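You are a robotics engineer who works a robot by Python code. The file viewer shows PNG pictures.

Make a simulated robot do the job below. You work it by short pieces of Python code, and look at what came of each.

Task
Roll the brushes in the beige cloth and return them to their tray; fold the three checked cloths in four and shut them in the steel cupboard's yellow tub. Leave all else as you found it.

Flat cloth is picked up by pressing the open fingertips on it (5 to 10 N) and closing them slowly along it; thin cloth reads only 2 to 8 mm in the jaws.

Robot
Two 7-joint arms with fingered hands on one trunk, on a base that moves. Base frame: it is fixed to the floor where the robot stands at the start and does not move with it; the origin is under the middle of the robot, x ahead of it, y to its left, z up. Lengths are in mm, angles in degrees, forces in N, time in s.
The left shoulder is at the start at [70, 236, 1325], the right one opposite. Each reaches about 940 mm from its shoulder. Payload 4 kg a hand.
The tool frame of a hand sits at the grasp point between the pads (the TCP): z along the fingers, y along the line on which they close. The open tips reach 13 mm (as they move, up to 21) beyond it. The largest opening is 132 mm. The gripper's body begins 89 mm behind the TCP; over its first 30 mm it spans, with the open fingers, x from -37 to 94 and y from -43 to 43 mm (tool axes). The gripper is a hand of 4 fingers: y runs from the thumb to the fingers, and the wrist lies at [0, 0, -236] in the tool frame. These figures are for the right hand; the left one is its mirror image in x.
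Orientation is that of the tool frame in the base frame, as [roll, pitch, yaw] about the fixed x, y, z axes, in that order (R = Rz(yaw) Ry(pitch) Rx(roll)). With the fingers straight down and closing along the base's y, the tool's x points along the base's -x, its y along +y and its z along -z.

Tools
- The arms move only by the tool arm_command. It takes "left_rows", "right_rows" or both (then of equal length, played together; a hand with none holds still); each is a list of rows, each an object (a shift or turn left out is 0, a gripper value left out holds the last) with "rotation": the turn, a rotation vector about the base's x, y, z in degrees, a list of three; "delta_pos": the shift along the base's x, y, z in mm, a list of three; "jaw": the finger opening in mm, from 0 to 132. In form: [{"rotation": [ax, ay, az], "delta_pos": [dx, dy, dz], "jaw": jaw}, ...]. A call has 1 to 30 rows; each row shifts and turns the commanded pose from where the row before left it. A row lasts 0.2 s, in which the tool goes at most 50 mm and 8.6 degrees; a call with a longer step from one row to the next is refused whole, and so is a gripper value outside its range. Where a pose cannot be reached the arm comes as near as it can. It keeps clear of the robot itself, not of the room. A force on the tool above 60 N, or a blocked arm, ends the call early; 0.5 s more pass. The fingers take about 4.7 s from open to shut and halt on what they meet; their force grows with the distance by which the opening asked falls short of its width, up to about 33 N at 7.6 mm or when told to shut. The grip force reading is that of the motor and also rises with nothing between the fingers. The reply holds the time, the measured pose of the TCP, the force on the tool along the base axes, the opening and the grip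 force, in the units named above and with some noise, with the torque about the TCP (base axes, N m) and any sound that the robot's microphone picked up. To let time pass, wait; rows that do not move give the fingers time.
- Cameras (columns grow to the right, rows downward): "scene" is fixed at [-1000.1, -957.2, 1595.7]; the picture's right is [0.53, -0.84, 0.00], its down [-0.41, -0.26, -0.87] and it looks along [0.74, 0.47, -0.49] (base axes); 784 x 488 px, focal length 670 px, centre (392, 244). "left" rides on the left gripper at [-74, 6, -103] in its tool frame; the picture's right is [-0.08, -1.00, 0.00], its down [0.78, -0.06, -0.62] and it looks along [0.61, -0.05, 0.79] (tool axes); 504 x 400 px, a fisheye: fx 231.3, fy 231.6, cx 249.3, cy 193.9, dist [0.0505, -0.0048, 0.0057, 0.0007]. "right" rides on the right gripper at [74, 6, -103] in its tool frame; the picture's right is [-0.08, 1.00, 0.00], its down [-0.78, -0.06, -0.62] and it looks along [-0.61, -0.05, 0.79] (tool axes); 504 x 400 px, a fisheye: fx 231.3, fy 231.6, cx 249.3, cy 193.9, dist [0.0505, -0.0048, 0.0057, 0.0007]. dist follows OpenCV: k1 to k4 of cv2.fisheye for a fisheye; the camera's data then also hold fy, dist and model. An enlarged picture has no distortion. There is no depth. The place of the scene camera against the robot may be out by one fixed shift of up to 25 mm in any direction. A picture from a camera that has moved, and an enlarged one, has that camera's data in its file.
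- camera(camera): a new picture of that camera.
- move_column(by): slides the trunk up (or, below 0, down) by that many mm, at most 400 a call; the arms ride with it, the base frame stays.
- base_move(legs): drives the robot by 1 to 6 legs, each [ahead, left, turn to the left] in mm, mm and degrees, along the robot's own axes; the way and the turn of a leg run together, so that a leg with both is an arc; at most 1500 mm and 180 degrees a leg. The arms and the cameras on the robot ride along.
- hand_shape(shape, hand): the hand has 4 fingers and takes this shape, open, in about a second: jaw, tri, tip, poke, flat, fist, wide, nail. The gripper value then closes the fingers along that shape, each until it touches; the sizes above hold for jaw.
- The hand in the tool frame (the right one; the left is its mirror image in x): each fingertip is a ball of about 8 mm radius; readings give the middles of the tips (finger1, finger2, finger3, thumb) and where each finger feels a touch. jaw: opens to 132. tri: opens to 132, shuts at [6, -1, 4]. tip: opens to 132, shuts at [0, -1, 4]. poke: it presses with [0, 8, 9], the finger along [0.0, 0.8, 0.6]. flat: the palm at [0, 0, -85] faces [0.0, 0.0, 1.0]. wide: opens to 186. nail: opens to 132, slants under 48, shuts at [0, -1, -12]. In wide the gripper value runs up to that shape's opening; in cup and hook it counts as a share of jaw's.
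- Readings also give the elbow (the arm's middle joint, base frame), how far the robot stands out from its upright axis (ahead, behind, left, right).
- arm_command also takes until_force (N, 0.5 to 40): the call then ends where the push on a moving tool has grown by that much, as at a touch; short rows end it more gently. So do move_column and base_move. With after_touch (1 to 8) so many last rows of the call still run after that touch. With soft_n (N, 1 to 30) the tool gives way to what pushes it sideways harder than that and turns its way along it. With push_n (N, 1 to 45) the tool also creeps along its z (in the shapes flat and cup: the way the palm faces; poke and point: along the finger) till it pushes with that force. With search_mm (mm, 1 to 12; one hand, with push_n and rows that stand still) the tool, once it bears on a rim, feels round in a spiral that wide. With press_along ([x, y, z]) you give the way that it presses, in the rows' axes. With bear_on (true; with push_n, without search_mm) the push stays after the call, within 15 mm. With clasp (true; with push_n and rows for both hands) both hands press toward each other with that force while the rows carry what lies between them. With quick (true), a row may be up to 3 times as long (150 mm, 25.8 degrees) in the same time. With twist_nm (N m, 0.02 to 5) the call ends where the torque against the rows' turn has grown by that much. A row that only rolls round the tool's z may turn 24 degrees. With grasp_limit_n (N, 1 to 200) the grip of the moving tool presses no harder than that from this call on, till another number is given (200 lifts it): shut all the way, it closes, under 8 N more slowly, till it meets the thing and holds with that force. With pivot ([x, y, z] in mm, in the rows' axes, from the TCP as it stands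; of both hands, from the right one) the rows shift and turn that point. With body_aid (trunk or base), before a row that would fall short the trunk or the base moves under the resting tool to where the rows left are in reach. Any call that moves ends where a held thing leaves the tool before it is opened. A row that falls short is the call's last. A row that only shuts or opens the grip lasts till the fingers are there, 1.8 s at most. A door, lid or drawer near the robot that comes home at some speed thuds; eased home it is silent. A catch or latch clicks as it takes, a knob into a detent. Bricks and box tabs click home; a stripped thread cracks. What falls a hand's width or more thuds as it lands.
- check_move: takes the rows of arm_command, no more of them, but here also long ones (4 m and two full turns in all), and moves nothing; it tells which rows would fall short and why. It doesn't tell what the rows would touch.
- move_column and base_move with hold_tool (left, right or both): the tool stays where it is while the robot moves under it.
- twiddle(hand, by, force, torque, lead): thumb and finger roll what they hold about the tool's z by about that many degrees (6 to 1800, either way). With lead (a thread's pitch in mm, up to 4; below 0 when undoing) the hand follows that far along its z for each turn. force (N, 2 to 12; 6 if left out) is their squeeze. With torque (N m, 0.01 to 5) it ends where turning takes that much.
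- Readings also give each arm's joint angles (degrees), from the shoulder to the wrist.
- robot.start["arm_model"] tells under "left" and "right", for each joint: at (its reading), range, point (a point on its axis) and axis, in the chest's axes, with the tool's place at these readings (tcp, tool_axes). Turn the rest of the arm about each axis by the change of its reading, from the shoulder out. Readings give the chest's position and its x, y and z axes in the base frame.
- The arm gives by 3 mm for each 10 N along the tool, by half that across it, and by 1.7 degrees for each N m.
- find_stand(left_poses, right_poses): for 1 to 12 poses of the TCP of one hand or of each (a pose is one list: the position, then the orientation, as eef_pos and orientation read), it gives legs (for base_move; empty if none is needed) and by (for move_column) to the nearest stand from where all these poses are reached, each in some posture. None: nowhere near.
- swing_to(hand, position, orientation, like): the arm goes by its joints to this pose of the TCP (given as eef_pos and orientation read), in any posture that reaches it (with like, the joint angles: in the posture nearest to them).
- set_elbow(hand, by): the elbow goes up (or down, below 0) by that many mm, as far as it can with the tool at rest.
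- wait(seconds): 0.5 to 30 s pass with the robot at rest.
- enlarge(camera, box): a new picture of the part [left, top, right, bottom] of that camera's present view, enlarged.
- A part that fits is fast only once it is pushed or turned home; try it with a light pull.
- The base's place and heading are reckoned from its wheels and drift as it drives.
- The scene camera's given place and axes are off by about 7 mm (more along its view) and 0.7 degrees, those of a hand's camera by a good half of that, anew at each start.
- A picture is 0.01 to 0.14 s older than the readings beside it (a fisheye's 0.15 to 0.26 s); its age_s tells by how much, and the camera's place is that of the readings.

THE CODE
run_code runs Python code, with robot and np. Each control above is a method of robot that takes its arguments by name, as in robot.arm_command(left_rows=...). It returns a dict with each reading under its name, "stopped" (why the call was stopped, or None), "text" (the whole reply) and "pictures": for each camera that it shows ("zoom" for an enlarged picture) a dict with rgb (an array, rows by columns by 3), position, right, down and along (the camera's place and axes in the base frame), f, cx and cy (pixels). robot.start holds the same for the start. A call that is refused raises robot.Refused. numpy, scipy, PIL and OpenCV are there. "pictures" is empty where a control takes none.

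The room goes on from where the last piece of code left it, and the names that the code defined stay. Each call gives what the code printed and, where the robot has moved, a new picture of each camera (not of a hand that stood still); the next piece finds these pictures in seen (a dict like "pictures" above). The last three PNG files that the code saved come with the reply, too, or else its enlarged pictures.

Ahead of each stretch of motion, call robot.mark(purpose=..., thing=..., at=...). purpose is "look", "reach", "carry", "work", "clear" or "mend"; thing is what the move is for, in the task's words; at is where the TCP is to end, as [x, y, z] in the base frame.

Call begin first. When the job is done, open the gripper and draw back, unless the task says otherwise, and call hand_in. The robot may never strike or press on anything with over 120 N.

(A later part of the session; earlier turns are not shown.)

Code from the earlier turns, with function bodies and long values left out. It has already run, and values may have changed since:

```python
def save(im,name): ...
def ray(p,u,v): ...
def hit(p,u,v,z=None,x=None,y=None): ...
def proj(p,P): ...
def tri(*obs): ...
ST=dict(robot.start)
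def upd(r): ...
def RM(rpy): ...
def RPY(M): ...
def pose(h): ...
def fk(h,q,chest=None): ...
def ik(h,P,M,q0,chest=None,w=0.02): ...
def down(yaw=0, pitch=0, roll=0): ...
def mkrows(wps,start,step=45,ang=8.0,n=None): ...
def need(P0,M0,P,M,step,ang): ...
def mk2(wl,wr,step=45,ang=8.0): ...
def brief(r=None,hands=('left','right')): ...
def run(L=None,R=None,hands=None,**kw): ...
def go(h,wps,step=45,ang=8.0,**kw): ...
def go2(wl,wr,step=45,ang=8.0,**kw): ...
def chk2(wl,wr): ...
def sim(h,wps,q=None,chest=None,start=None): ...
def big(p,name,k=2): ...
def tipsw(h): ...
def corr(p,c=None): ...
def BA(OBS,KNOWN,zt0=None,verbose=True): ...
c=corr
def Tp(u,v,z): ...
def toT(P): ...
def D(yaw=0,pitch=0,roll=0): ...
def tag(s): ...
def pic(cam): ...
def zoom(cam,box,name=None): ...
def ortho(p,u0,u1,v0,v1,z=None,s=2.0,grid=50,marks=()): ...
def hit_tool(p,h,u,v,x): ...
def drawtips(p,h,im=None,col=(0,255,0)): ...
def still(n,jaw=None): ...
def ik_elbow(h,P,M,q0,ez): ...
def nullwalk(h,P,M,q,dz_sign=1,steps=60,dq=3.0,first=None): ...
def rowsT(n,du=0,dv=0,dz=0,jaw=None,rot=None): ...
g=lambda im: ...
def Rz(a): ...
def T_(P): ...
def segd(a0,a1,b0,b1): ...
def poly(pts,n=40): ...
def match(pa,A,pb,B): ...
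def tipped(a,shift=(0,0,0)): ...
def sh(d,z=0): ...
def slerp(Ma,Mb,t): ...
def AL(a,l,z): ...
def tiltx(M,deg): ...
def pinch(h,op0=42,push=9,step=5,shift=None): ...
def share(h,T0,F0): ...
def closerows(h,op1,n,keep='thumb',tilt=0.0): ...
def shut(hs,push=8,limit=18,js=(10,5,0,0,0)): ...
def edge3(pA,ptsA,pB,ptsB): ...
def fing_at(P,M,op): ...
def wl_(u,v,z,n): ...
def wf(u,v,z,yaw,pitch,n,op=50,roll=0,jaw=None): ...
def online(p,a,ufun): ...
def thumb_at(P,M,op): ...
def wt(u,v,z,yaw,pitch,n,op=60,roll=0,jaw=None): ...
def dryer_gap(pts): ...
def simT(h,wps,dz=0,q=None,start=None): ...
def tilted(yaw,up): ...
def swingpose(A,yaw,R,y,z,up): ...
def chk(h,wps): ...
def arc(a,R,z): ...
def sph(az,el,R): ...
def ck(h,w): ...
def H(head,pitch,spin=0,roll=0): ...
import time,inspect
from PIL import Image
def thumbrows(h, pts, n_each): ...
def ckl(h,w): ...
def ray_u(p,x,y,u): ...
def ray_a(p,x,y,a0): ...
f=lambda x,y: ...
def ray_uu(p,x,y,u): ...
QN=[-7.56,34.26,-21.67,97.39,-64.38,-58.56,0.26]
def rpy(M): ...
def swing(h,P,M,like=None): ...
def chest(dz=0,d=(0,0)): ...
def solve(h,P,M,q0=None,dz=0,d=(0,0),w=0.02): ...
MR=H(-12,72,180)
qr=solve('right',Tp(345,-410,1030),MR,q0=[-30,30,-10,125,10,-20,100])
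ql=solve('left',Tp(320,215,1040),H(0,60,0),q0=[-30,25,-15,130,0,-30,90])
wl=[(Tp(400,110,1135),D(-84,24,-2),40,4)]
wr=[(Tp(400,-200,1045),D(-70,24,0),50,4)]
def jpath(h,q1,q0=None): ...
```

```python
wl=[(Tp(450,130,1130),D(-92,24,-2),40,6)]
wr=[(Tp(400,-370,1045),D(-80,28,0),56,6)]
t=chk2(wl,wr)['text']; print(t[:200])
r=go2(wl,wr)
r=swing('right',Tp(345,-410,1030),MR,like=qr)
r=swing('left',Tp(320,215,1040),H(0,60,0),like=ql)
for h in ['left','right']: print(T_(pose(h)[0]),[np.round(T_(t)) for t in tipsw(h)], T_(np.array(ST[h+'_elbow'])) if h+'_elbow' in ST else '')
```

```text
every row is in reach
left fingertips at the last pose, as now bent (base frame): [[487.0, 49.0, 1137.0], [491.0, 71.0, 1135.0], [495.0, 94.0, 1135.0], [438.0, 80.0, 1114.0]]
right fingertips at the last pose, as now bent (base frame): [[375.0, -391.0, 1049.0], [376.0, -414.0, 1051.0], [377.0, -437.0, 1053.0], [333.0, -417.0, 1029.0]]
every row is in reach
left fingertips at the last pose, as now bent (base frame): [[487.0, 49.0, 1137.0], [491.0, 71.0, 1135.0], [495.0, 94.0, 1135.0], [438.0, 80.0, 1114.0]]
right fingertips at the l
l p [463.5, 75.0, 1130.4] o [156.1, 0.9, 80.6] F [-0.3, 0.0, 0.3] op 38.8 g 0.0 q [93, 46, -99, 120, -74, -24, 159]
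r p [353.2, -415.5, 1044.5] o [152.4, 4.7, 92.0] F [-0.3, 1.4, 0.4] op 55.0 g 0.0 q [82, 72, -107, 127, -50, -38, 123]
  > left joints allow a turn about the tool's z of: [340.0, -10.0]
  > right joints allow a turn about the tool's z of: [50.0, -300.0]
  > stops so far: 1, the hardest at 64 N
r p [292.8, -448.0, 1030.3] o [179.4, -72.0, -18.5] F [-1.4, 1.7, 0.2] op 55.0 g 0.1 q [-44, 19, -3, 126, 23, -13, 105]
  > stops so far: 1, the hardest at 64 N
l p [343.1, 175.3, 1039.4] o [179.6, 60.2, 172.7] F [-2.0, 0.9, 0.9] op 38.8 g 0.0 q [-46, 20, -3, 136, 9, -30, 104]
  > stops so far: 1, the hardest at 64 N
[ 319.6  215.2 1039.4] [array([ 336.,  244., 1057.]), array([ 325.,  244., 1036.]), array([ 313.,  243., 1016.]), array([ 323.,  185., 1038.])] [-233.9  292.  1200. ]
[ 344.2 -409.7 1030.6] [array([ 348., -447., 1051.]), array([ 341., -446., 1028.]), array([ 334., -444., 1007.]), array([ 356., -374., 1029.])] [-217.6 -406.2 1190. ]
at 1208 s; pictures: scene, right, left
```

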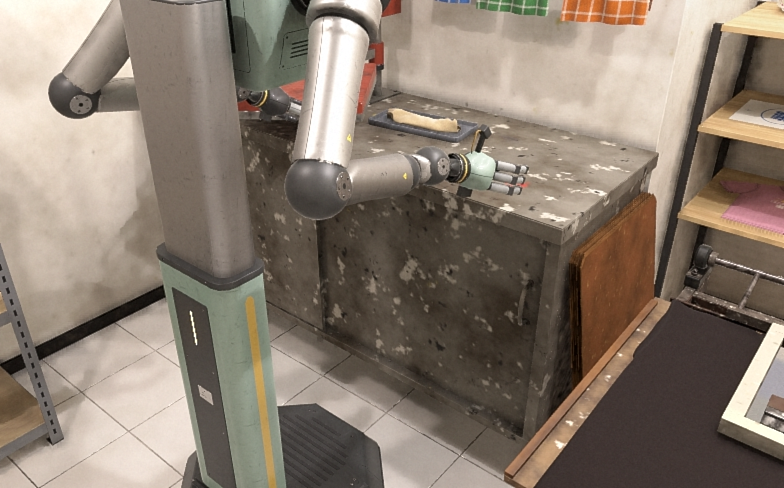

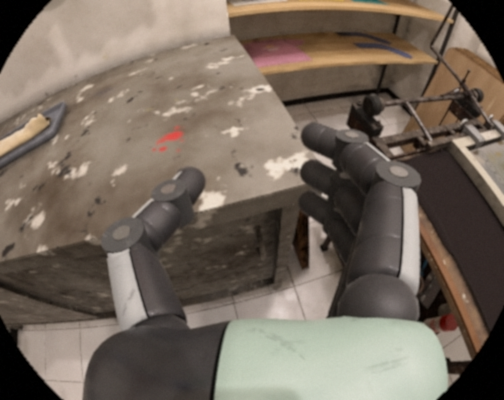

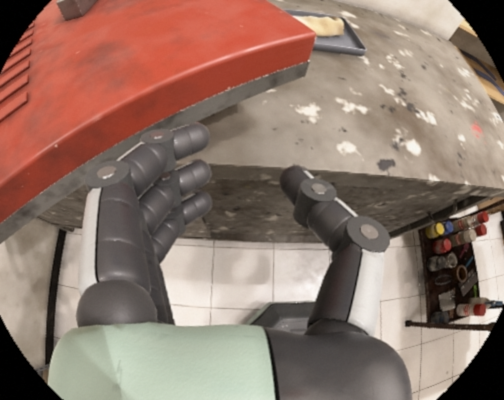

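```python
r=upd(robot.move_column(by=-400)); brief(r)
print(T_(pose('right')[0]),T_(pose('left')[0]),T_(np.array(ST['chest position'])))
pr=pic('right'); big(pr,'r.png')
z=zoom('scene',[450,250,580,380],'z.png')
```

```text
l p [343.5, 174.8, 640.4] o [-179.8, 59.8, 173.3] F [-1.6, 0.7, 1.1] op 38.8 g 0.1 q [-46, 21, -3, 136, 9, -31, 105]
r p [292.4, -448.5, 631.0] o [179.5, -72.0, -18.5] F [-1.7, 1.4, 0.3] op 55.0 g 0.1 q [-44, 18, -2, 125, 22, -13, 105]
  > stops so far: 1, the hardest at 64 N
[ 344.2 -410.1  631. ] [320.  214.8 640.4] [ -86.8  -60.6 1050.1]
at 1213 s; pictures: scene, right, left, r.png, z.png
```

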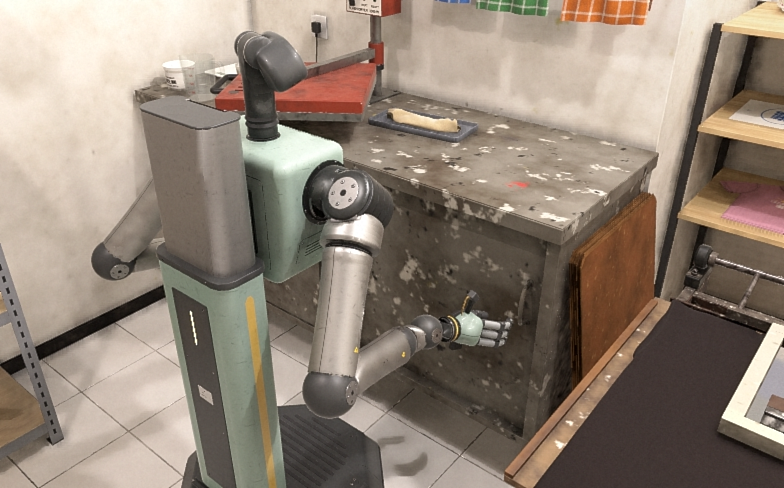

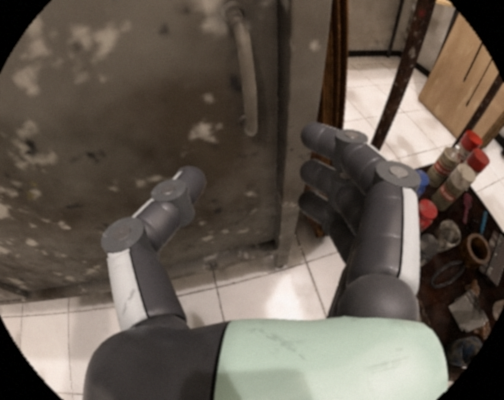

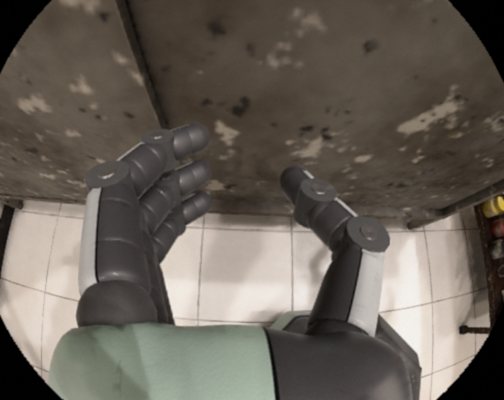

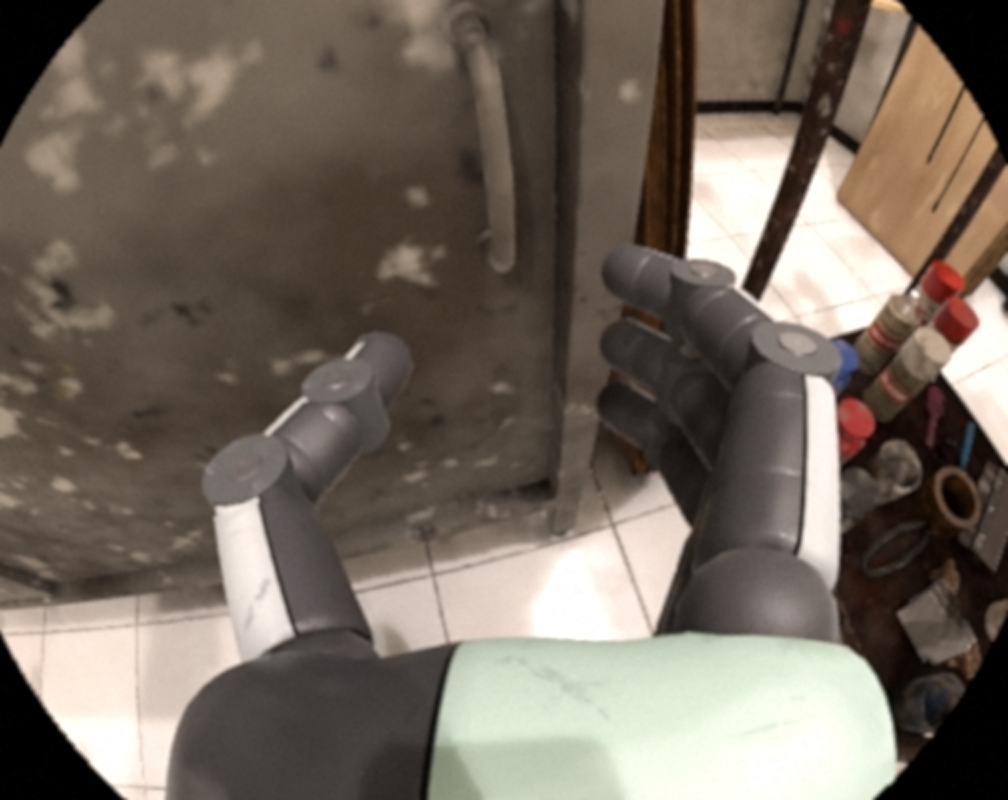

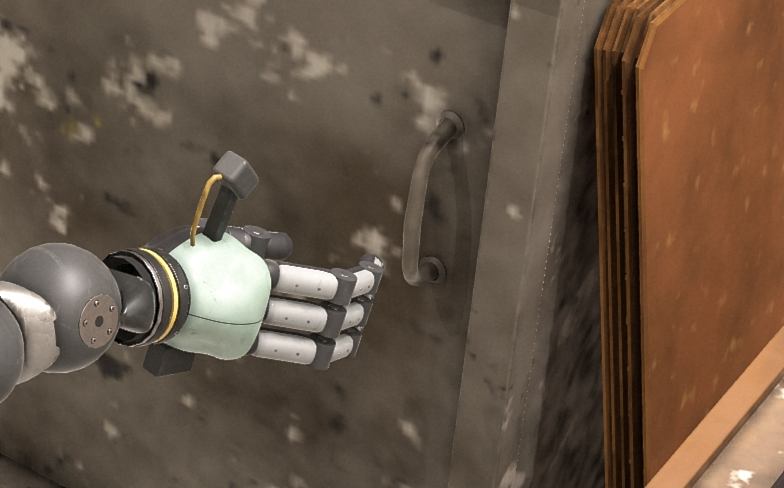

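```python
for nm,a,b in [('top rose',(466,20),(451,123)),('bar bottom',(503,258),(412,273)),('patch',(403,262),(372,238)),('post speck',(628,90),(513,211)),('dark',(328,60),(376,98))]:
    X,e=tri((c(pr),a[0]/2,a[1]/2),(c(z),*b)); print(nm,T_(X),e)
edge3(pr,[(241,32),(245,55),(248,80),(251,105)],z,[(440,137),(424,160),(416,195),(412,235),(411,272)])
print('post left edge',[ray_uu(pr,x/2,y/2,uu) for uu in (430,440) for x,y in [(580,50),(572,250)]])
print('door right edge',[ray_uu(pr,x/2,y/2,478) for x,y in [(556,50),(555,250)]])
```

```text
top rose [ 479.1 -432.   688.1] [1.2, 1.2]
bar bottom [ 443.6 -432.1  582.1] [2.4, 2.4]
patch [ 478.3 -380.9  568. ] [3.8, 3.8]
post speck [ 452.9 -495.7  657.3] [1.6, 1.6]
dark [ 484.5 -371.4  681.7] [1.1, 1.1]
(241, 32) [ 445.  -431.4  676.4] [0.0, 0.0]
(245, 55) [ 440.  -431.8  658.9] [0.1, 0.1]
(248, 80) [ 438.4 -432.   637.2] [0.1, 0.1]
(251, 105) [ 438.7 -432.7  611.5] [0.1, 0.1]
post left edge [array([ 430. , -464.2,  682.2]), array([ 430. , -463.7,  587. ]), array([ 440. , -468.2,  679.3]), array([ 440. , -467.7,  578.2])]
door right edge [array([ 478. , -471.8,  668.8]), array([ 478. , -471.6,  547.5])]
at 1213 s; pictures: none, as the robot has not moved
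```

```python
MR=H(-10,78,180)
w=[(Tp(400,-426,630),MR,28,6),(Tp(439,-432,628),MR,26,4)]
print(ck('right',w))
r=go('right',w,until_force=8)
r=run(R=still(3,0),grasp_limit_n=16)
print([np.round(T_(t)) for t in tipsw('right')])
robot.mark(purpose="work",thing="steel cupboard's door",at=list(map(float,Tp(439,60,628))))
r=go('right',[(Tp(439,-372,628),MR,None,4)],until_force=30)
pr=pic('right'); big(pr,'r.png')
```

```text
every row is in reach
r p [384.5, -481.3, 627.7] o [-179.6, -77.9, -17.5] F [0.0, 0.1, 0.0] op 24.5 g 0.2 q [-28, 20, -1, 112, 17, -10, 109]
  > right joints allow a turn about the tool's z of: [80.0, -300.0]
  > stops so far: 1, the hardest at 64 N
r p [386.2, -481.0, 627.5] o [179.2, -77.9, -16.3] F [4.9, 0.3, 0.6] op 0.8 g 16.2 q [-28, 20, -1, 112, 17, -10, 109]
  > right joints allow a turn about the tool's z of: [80.0, -300.0]
  > stops so far: 1, the hardest at 64 N
[array([ 448., -435.,  649.]), array([ 443., -438.,  626.]), array([ 440., -440.,  604.]), array([ 445., -423.,  626.])]
r p [392.1, -424.0, 627.5] o [179.3, -78.2, -16.0] F [7.4, -2.5, -0.2] op 0.5 g 16.7 q [-27, 15, -8, 114, 22, -11, 101]
  > right joints allow a turn about the tool's z of: [80.0, -290.0]
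  > stops so far: 1, the hardest at 64 N
at 1222 s; pictures: scene, right, r.png
```

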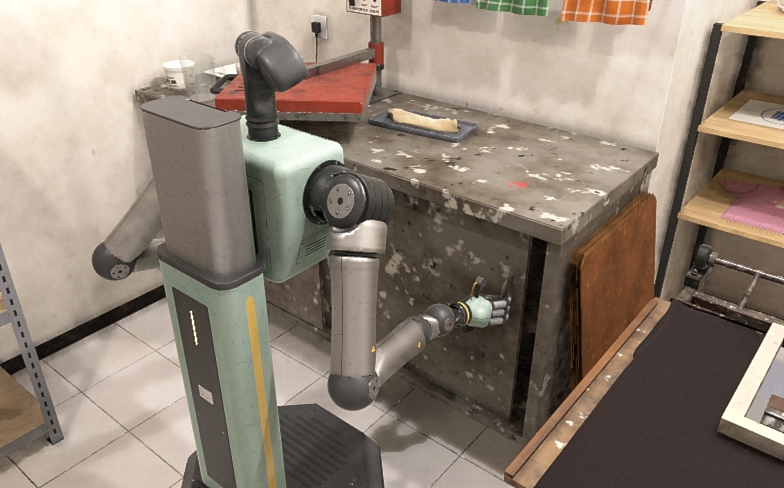

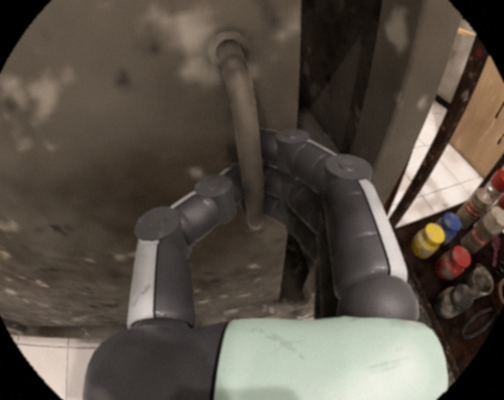

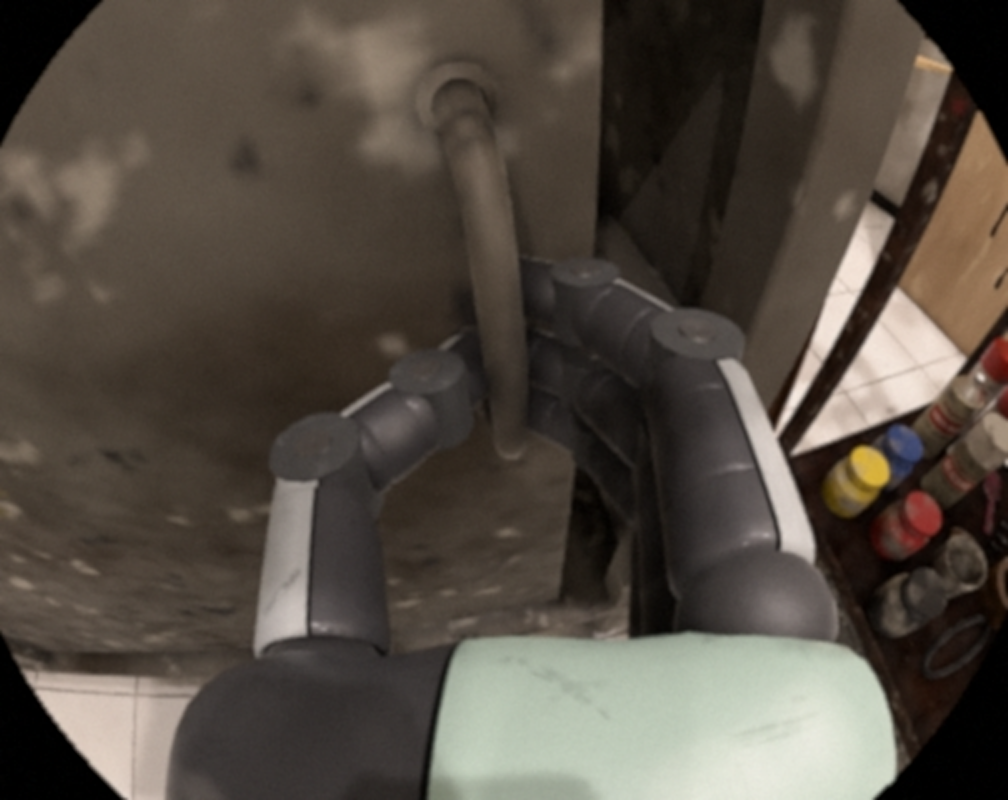

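```python
w=[(Tp(442,-340,628),MR,None,2),(Tp(442,-140,628),H(0,78,180),None,7),(Tp(442,70,628),H(12,78,180),None,8)]
print(ck('right',w)); simT('right',w)
r=go('right',w,soft_n=6)
print(T_(pose('right')[0]))
pr=pic('right'); big(pr,'r.png'); pl=pic('left'); big(pl,'l.png')
z=zoom('scene',[360,200,600,440],'z.png')
```

```text
every row is in reach
[ 442. -340.  628.] [-25.  12. -11. 113.  24. -11.  97.] 0.0 0.0 elbow [-131. -359.  728.] [661, 633]
[ 442. -140.  628.] [-21.  -1. -28. 108.  29.  -7.  80.] 0.0 0.0 elbow [-114. -272.  716.] [661, 536]
[442.  70. 628.] [-13. -16. -41.  89.  30.  -1.  72.] 0.0 0.0 elbow [ -68. -181.  724.] [658, 466]
STOPPED: stopped in row 16 (right hand): the arm was blocked (hand on something outside); the commanded pose is now the measured one
r p [442.5, -49.0, 628.8] o [-179.7, -78.1, 0.4] F [2.4, -1.0, -0.1] op 0.0 g 15.7 q [-13, -8, -42, 96, 36, -5, 78]
  > right joints allow a turn about the tool's z of: [0.0, -280.0]
  > stops so far: 2, the hardest at 64 N
  > stopped in row 16 (right hand): the arm was blocked (hand on something outside); the commanded pose is now the measured one
[445.2   4.5 628.8]
at 1226 s; pictures: scene, right, r.png, l.png, z.png
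```

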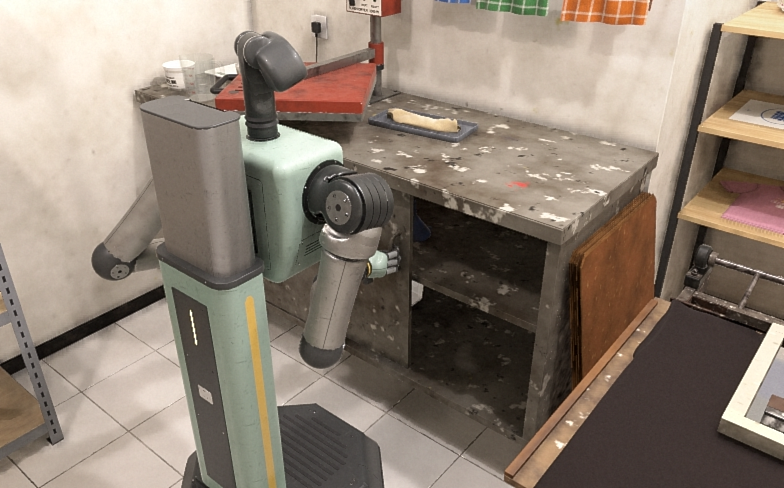

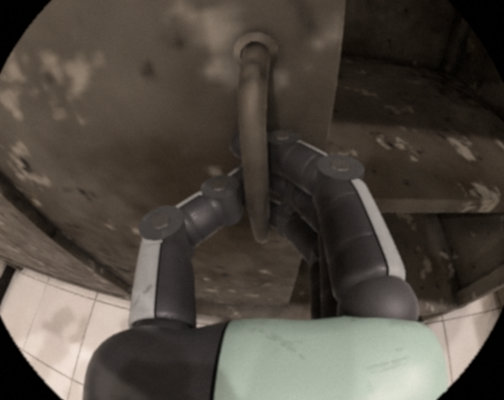

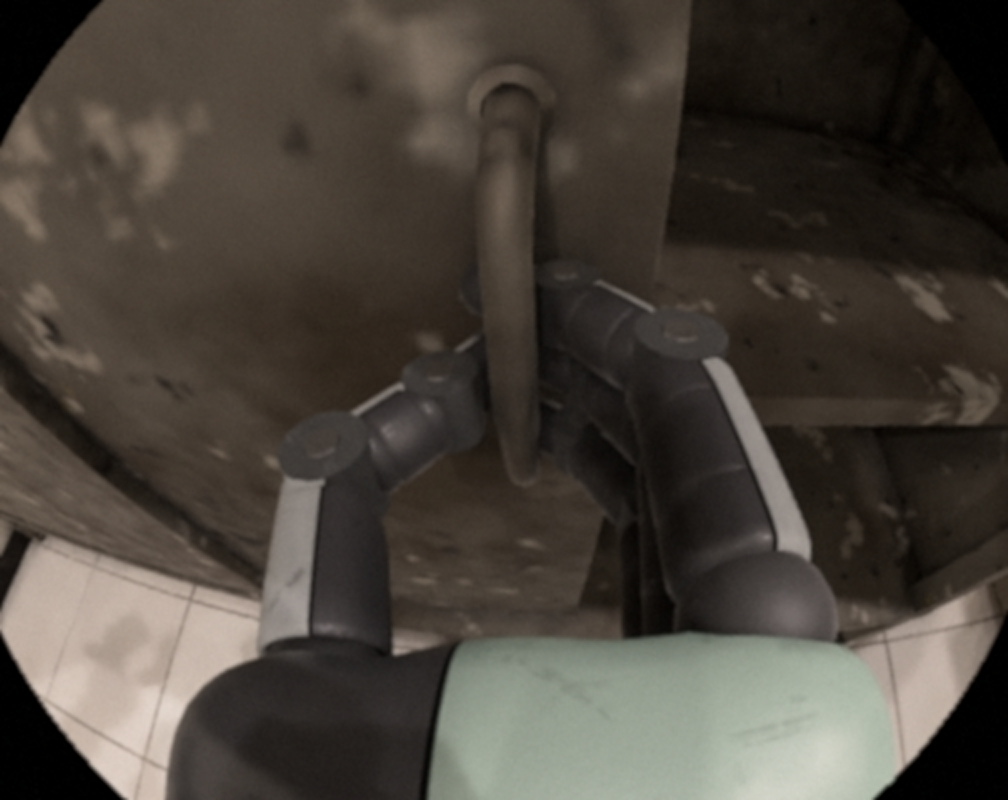

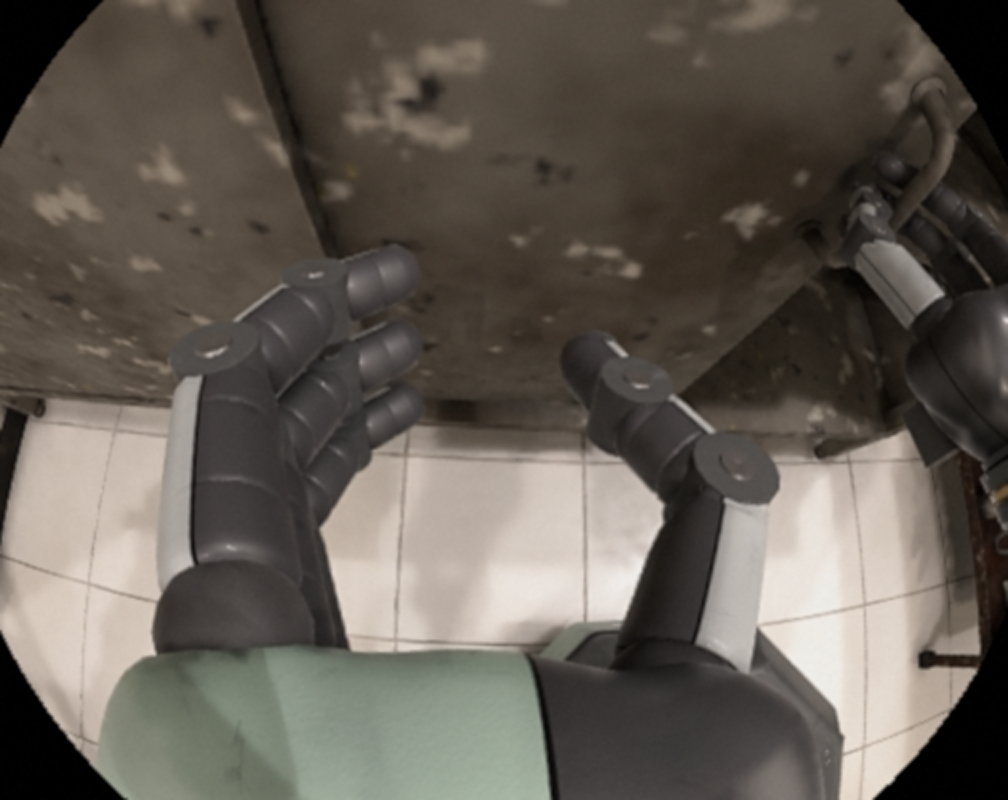

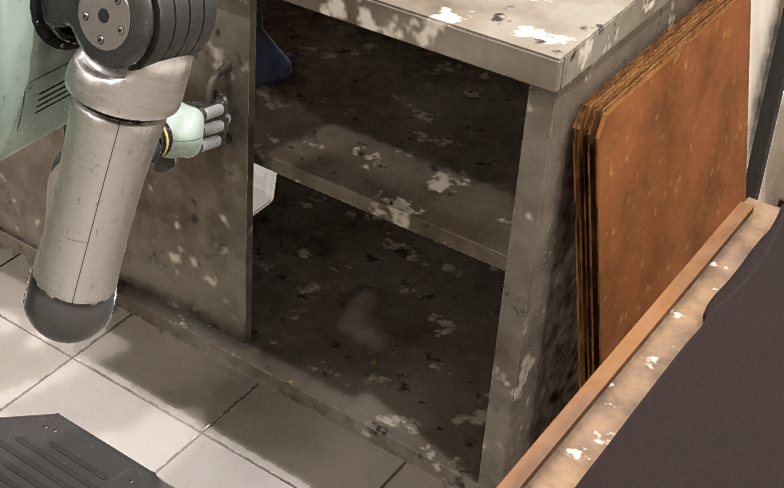

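```python
robot.mark(purpose="look",thing="yellow tub",at=list(map(float,Tp(500,-215,640))))
P,M=pose('right'); Pt=T_(P)
w=[(P,M,30,4),(Tp(385,-10,630),H(6,80,180),34,3),(Tp(420,-200,640),H(20,92,-205),34,6),(Tp(500,-215,640),H(30,98,-222),34,3)]
print(ck('right',w)); simT('right',w)
```

```text
every row is in reach
[445.2   4.5 628.8] [-13.  -8. -42.  95.  36.  -5.  78.] 0.0 0.0 elbow [ -67. -226.  712.] [661, 483]
[385. -10. 630.] [-21.  -5. -46. 101.  39.   2.  77.] 0.0 0.0 elbow [-117. -245.  720.] [661, 526]
[ 420. -200.  640.] [-22.  25. -24. 107.  14.  13. 130.] 0.0 0.0 elbow [-107. -432.  744.] [661, 654]
[ 500. -215.  640.] [ -7.  26. -21.  90.  -0.  26. 154.] 0.0 0.0 elbow [ -23. -437.  733.] [661, 669]
at 1226 s; pictures: scene
```

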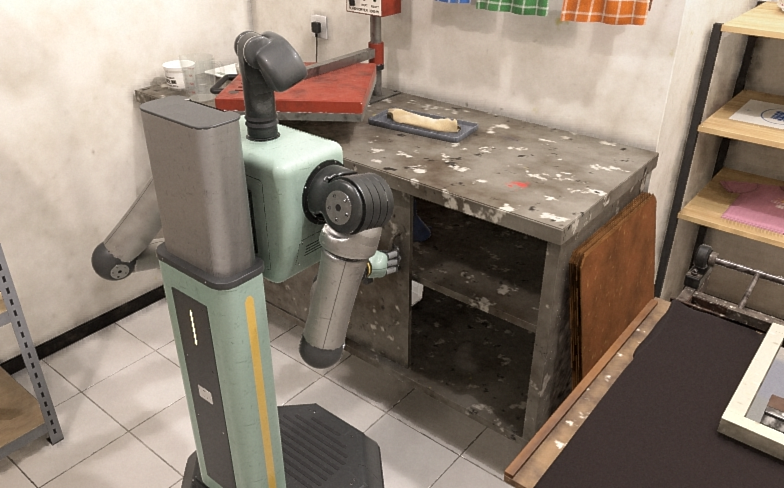

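```python
print('shelf front',[ray_uu(z,*p,500) for p in [(300,168),(400,205),(500,250)]])
r=go('right',w)
pr=pic('right'); big(pr,'r.png')
import cv2
def bright(p,name,g=0.55,k=2):
    a=(np.clip(p['rgb']/255.,0,1)**g*255).astype(np.uint8); Image.fromarray(a).resize((a.shape[1]*k,a.shape[0]*k),Image.LANCZOS).save(name)
bright(pr,'r.png')
print(T_(np.array(pr['position'])),T_(np.array(pr['along'])*100))
```

```text
shelf front [array([ 500. , -120.5,  553.3]), array([ 500. , -288.6,  561.6]), array([ 500. , -442.5,  557.1])]
r p [470.5, -272.6, 640.1] o [-78.0, -47.1, -75.4] F [-1.5, 1.2, -1.2] op 33.0 g 0.0 q [-8, 26, -21, 90, -1, 26, 154]
  > right joints allow a turn about the tool's z of: [50.0, -360.0]
  > stops so far: 2, the hardest at 64 N
[ 431.8 -315.1  675.3] [ 49.8  81.1 -30.7]
at 1231 s; pictures: scene, right, r.png
```

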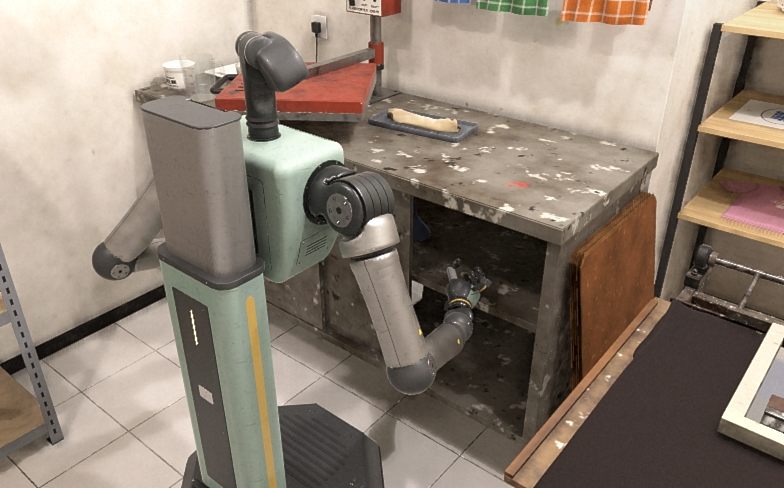

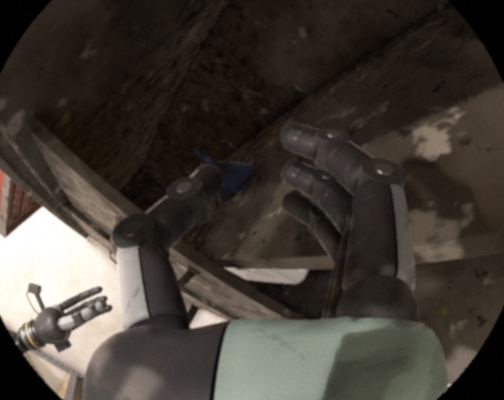

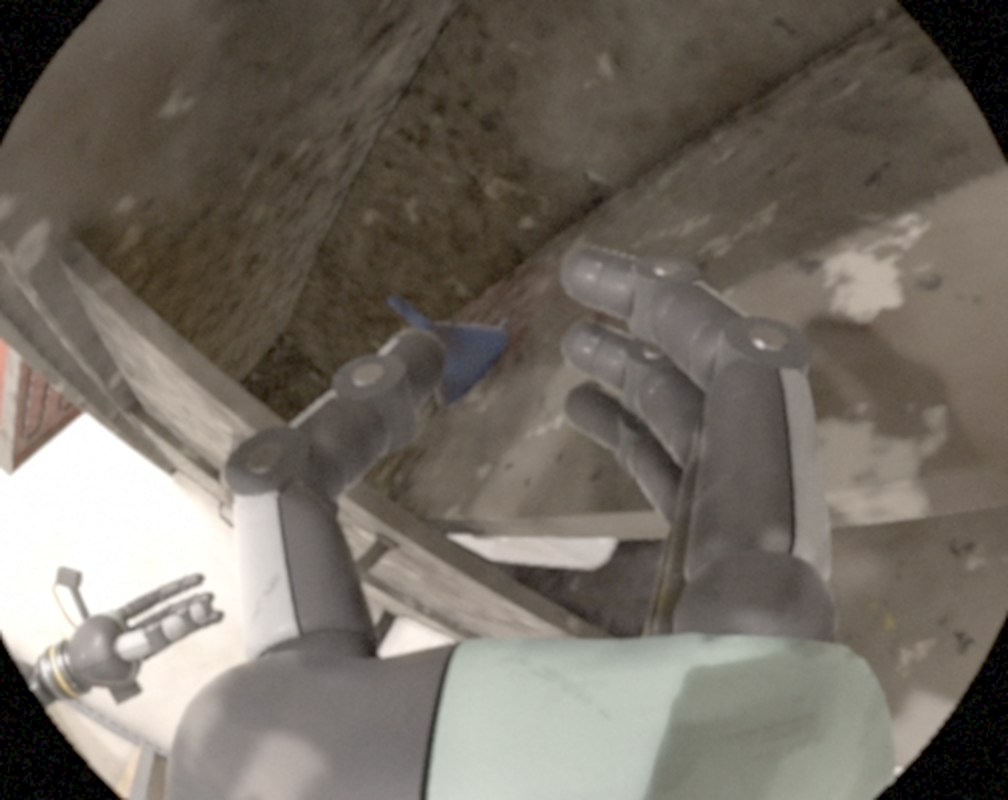

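```python
zr=zoom('right',[80,120,330,330],'zr.png'); bright(zr,'zr.png',0.5,2)
z=zoom('scene',[395,195,465,325],'z.png'); bright(z,'z.png',0.55,1)
print(T_(hit(c(pr),238,181,z=562)), [T_(hit(c(pr),x/2,y/2,z=562)) for x,y in [(380,470),(300,420),(420,520)]])
```

```text
[673.7  74.2 562. ] [array([549.7, 171.8, 562. ]), array([1632. , 4925.4,  562. ]), array([491. , -14.6, 562. ])]
at 1231 s; pictures: zr.png, z.png
```

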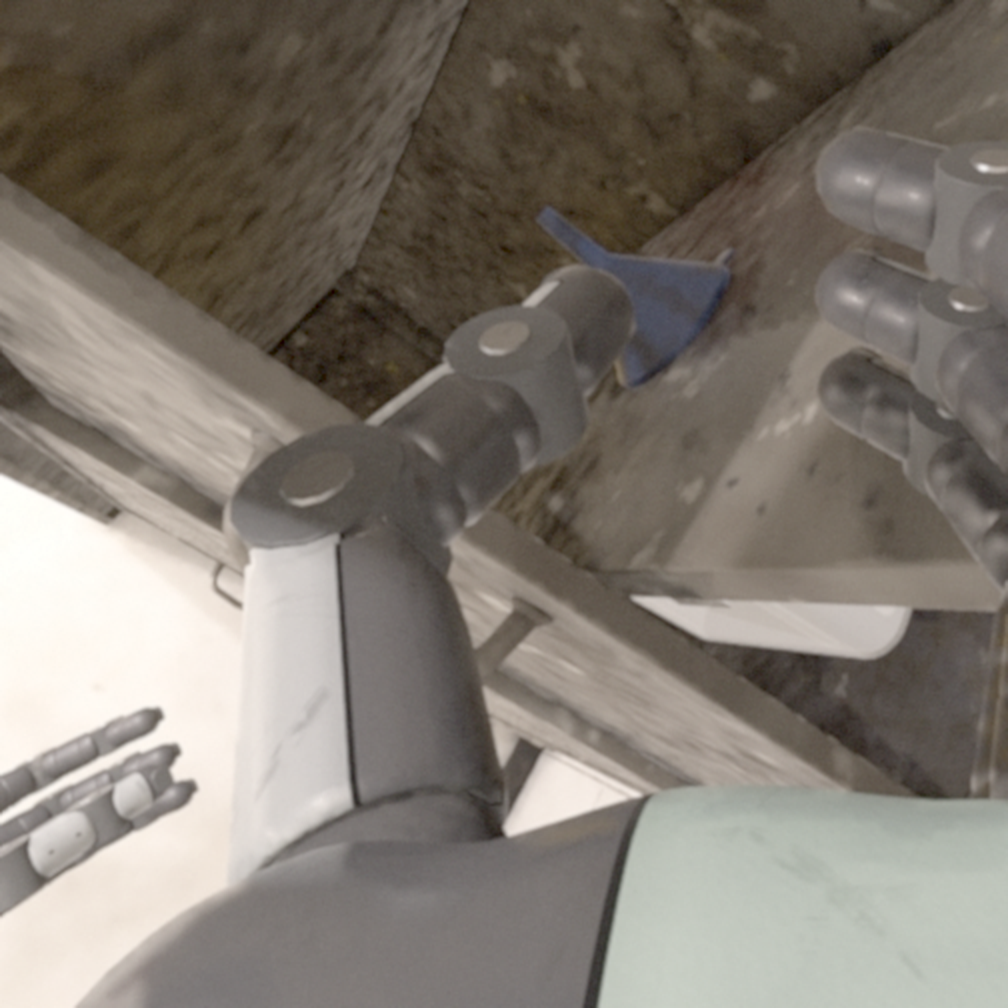

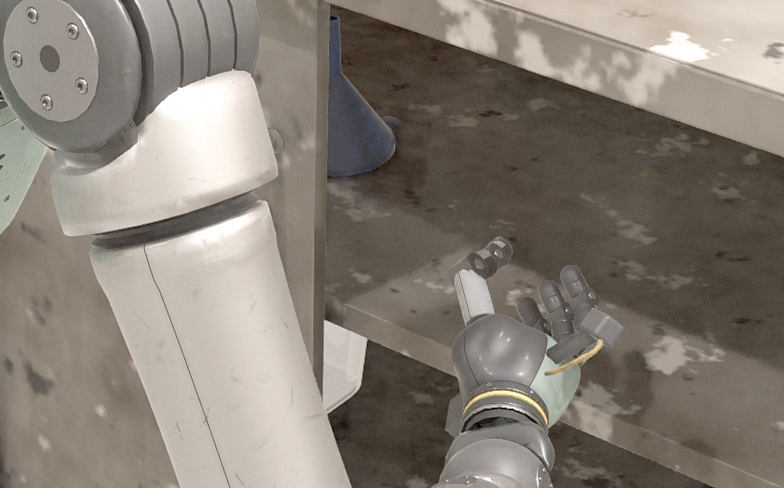

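```python
w=[(Tp(550,-200,655),H(46,100,-222),90,8)]
print(ck('right',w)); simT('right',w)
r=go('right',w)
pr=pic('right'); bright(pr,'r.png')
print(T_(np.array(pr['position'])),T_(np.array(pr['along'])*100))
```

```text
every row is in reach
[ 550. -200.  655.] [ 10.  30. -27.  75. -14.  38. 158.] 0.0 0.0 elbow [  70. -455.  753.] [662, 671]
r p [521.2, -264.1, 655.0] o [-75.3, -47.1, -61.9] F [-1.3, 1.6, -1.3] op 88.0 g 0.0 q [9, 30, -26, 76, -15, 38, 158]
  > right joints allow a turn about the tool's z of: [60.0, -360.0]
  > stops so far: 2, the hardest at 64 N
[ 509.8 -315.2  687.3] [ 27.1  92.  -28.3]
at 1233 s; pictures: scene, right, r.png
```

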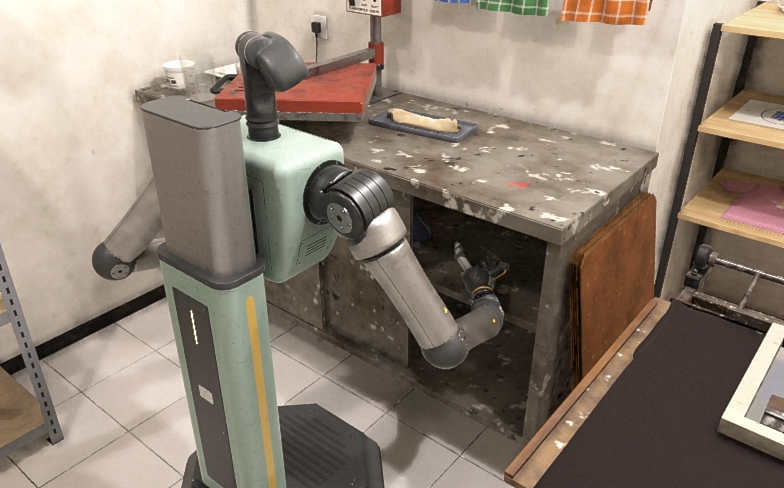

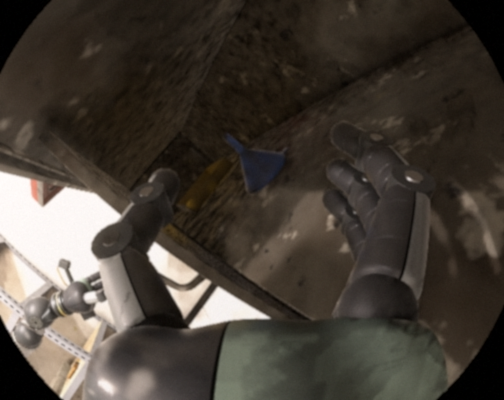

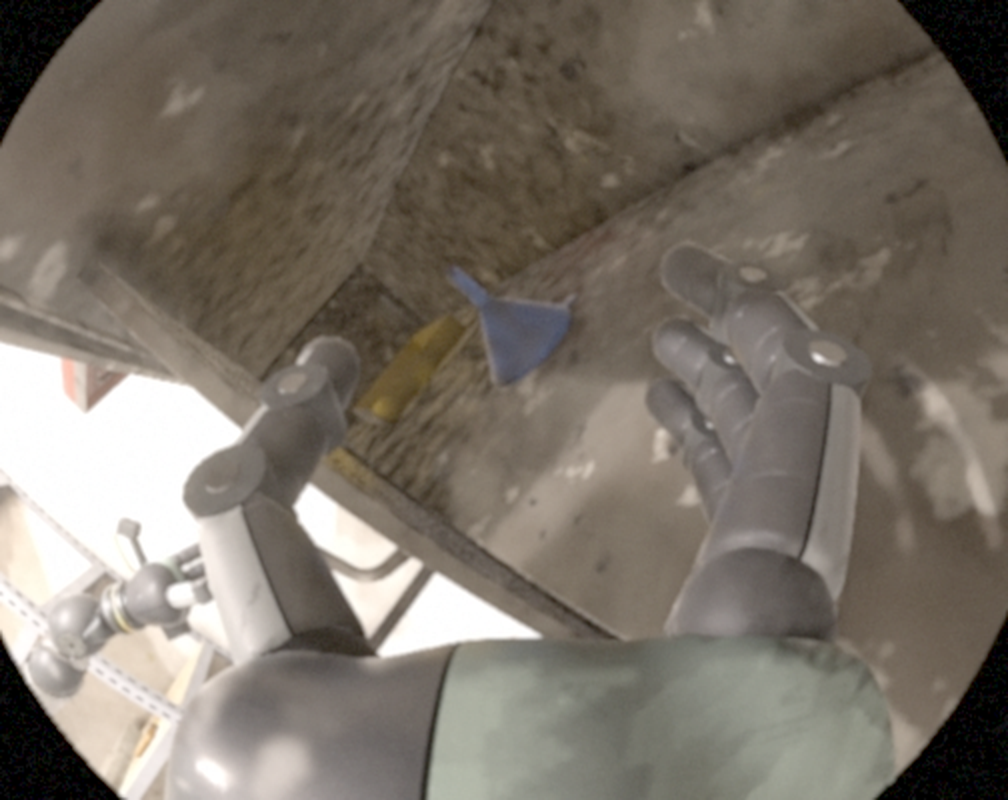

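```python
zr=zoom('right',[160,125,270,235],'zr.png'); bright(zr,'zr.png',0.45,2)
ZT1=zr
```

```text
at 1233 s; pictures: zr.png
```

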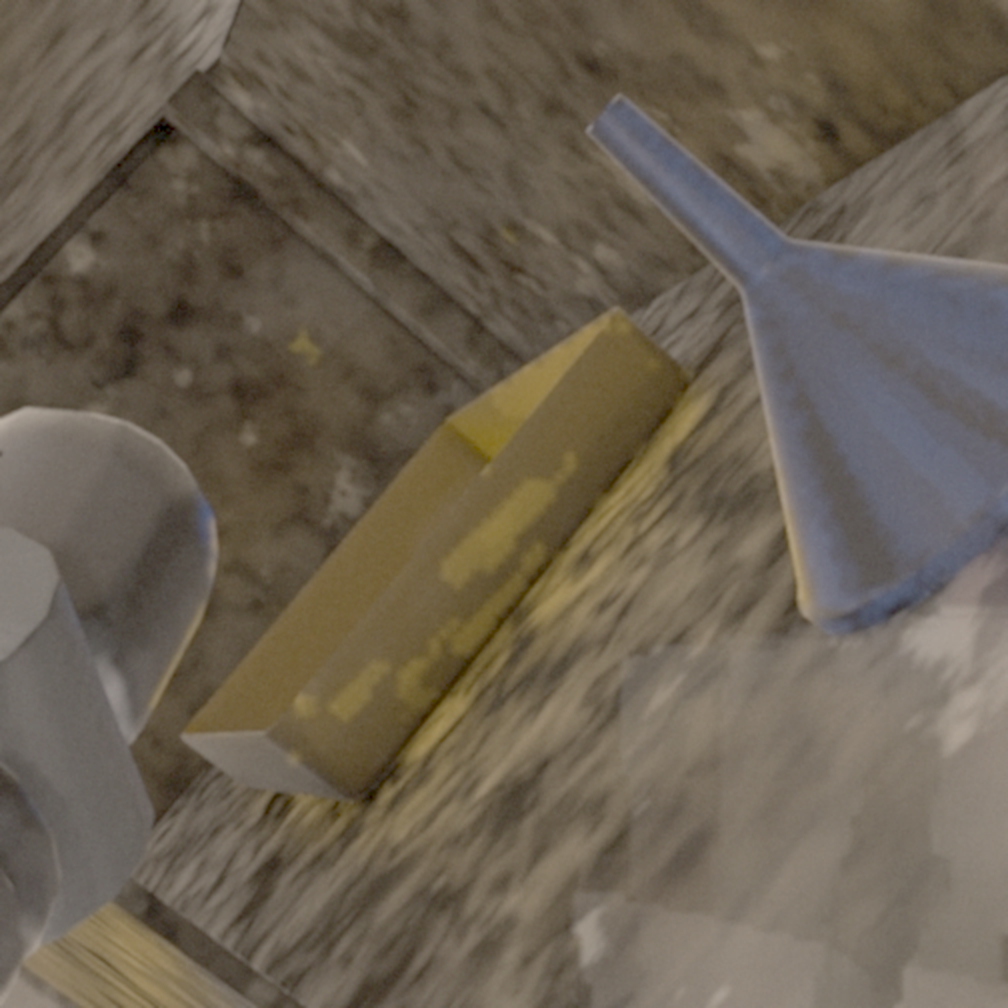

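```python
for zs_ in (558,564,570):
    b=[T_(hit(c(zr),x/2,y/2,z=zs_)) for x,y in [(358,800),(690,380),(275,792)]]
    print(zs_,b)
def ray_v(p,x,y,v):
    a=T_(hit(c(p),x,y,z=600)); b=T_(hit(c(p),x,y,z=500)); t=(v-a[1])/(b[1]-a[1]); return np.round(a+t*(b-a),1)
b=[T_(hit(c(zr),x/2,y/2,z=564)) for x,y in [(358,800),(690,380),(275,792)]]
print(ray_v(zr,268/2,733/2,b[0][1]),ray_v(zr,617/2,308/2,b[1][1]),ray_v(zr,182/2,738/2,b[2][1]))
zt=ray_v(zr,268/2,733/2,b[0][1])[2]
print([T_(hit(c(zr),x/2,y/2,z=zt)) for x,y in [(268,733),(617,308),(447,420),(182,738)]])
print('left wall/shelf junction',[T_(hit(c(zr),x/2,y/2,z=564)) for x,y in [(160,830),(200,780)]])
print('shelf back',[T_(hit(c(pr),x/2,y/2,z=564)) for x,y in [(520,275),(700,165),(900,70)]])
print('shelf front',[T_(hit(c(pr),x/2,y/2,z=564)) for x,y in [(470,545),(560,600)]])
```

```text
558 [array([561.5, 457.1, 558. ]), array([784.2, 475.4, 558. ]), array([554.5, 658.3, 558. ])]
564 [array([558.9, 420.7, 564. ]), array([771.2, 438.1, 564. ]), array([552.3, 612.4, 564. ])]
570 [array([556.4, 384.3, 570. ]), array([758.1, 400.9, 570. ]), array([550.1, 566.5, 570. ])]
[557.9 420.7 604.5] [772.7 438.1 604.6] [546.1 612.4 611. ]
[array([557.9, 420.3, 604.5]), array([773.1, 439.1, 604.5]), array([762.5, 722. , 604.5]), array([549.5, 693.5, 604.5])]
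left wall/shelf junction [array([509.3, 895.4, 564. ]), array([545.6, 904.6, 564. ])]
shelf back [array([884.5, 374.8, 564. ]), array([921.5, -15.2, 564. ]), array([ 909.4, -238.8,  564. ])]
shelf front [array([497.9, -63.8, 564. ]), array([ 503.3, -162.6,  564. ])]
at 1233 s; pictures: none, as the robot has not moved
```

```python
robot.mark(purpose="reach",thing="steel cupboard's door handle",at=list(map(float,Tp(442,4,628))))
MR=H(25,80,180)
w=[(Tp(430,-190,645),H(34,90,-205),60,5),(Tp(385,-60,632),MR,36,5),(Tp(398,-17,629),MR,30,3)]
print(ck('right',w)); simT('right',w)
r=go('right',w)
pr=pic('right'); bright(pr,'r.png',0.7)
print([np.round(T_(t)) for t in tipsw('right')])
```

```text
every row is in reach
[ 430. -190.  645.] [-16.  35. -25. 106.   3.  15. 138.] 0.0 0.0 elbow [ -66. -483.  761.] [661, 659]
[385. -60. 632.] [-18.  19. -41. 113.  20.  -7.  93.] 0.0 0.0 elbow [ -94. -388.  724.] [661, 568]
[398. -17. 629.] [-15.  12. -44. 108.  21.  -8.  89.] 0.0 0.0 elbow [ -78. -349.  712.] [661, 541]
r p [393.0, -64.7, 629.2] o [178.8, -80.1, 19.2] F [-0.5, 0.2, -0.2] op 29.0 g 0.0 q [-15, 12, -44, 108, 21, -8, 89]
  > right joints allow a turn about the tool's z of: [90.0, -290.0]
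  > stops so far: 2, the hardest at 64 N
[array([415., -34., 651.]), array([413., -36., 629.]), array([408., -37., 606.]), array([391.,   6., 628.])]
at 1237 s; pictures: scene, right, r.png
```

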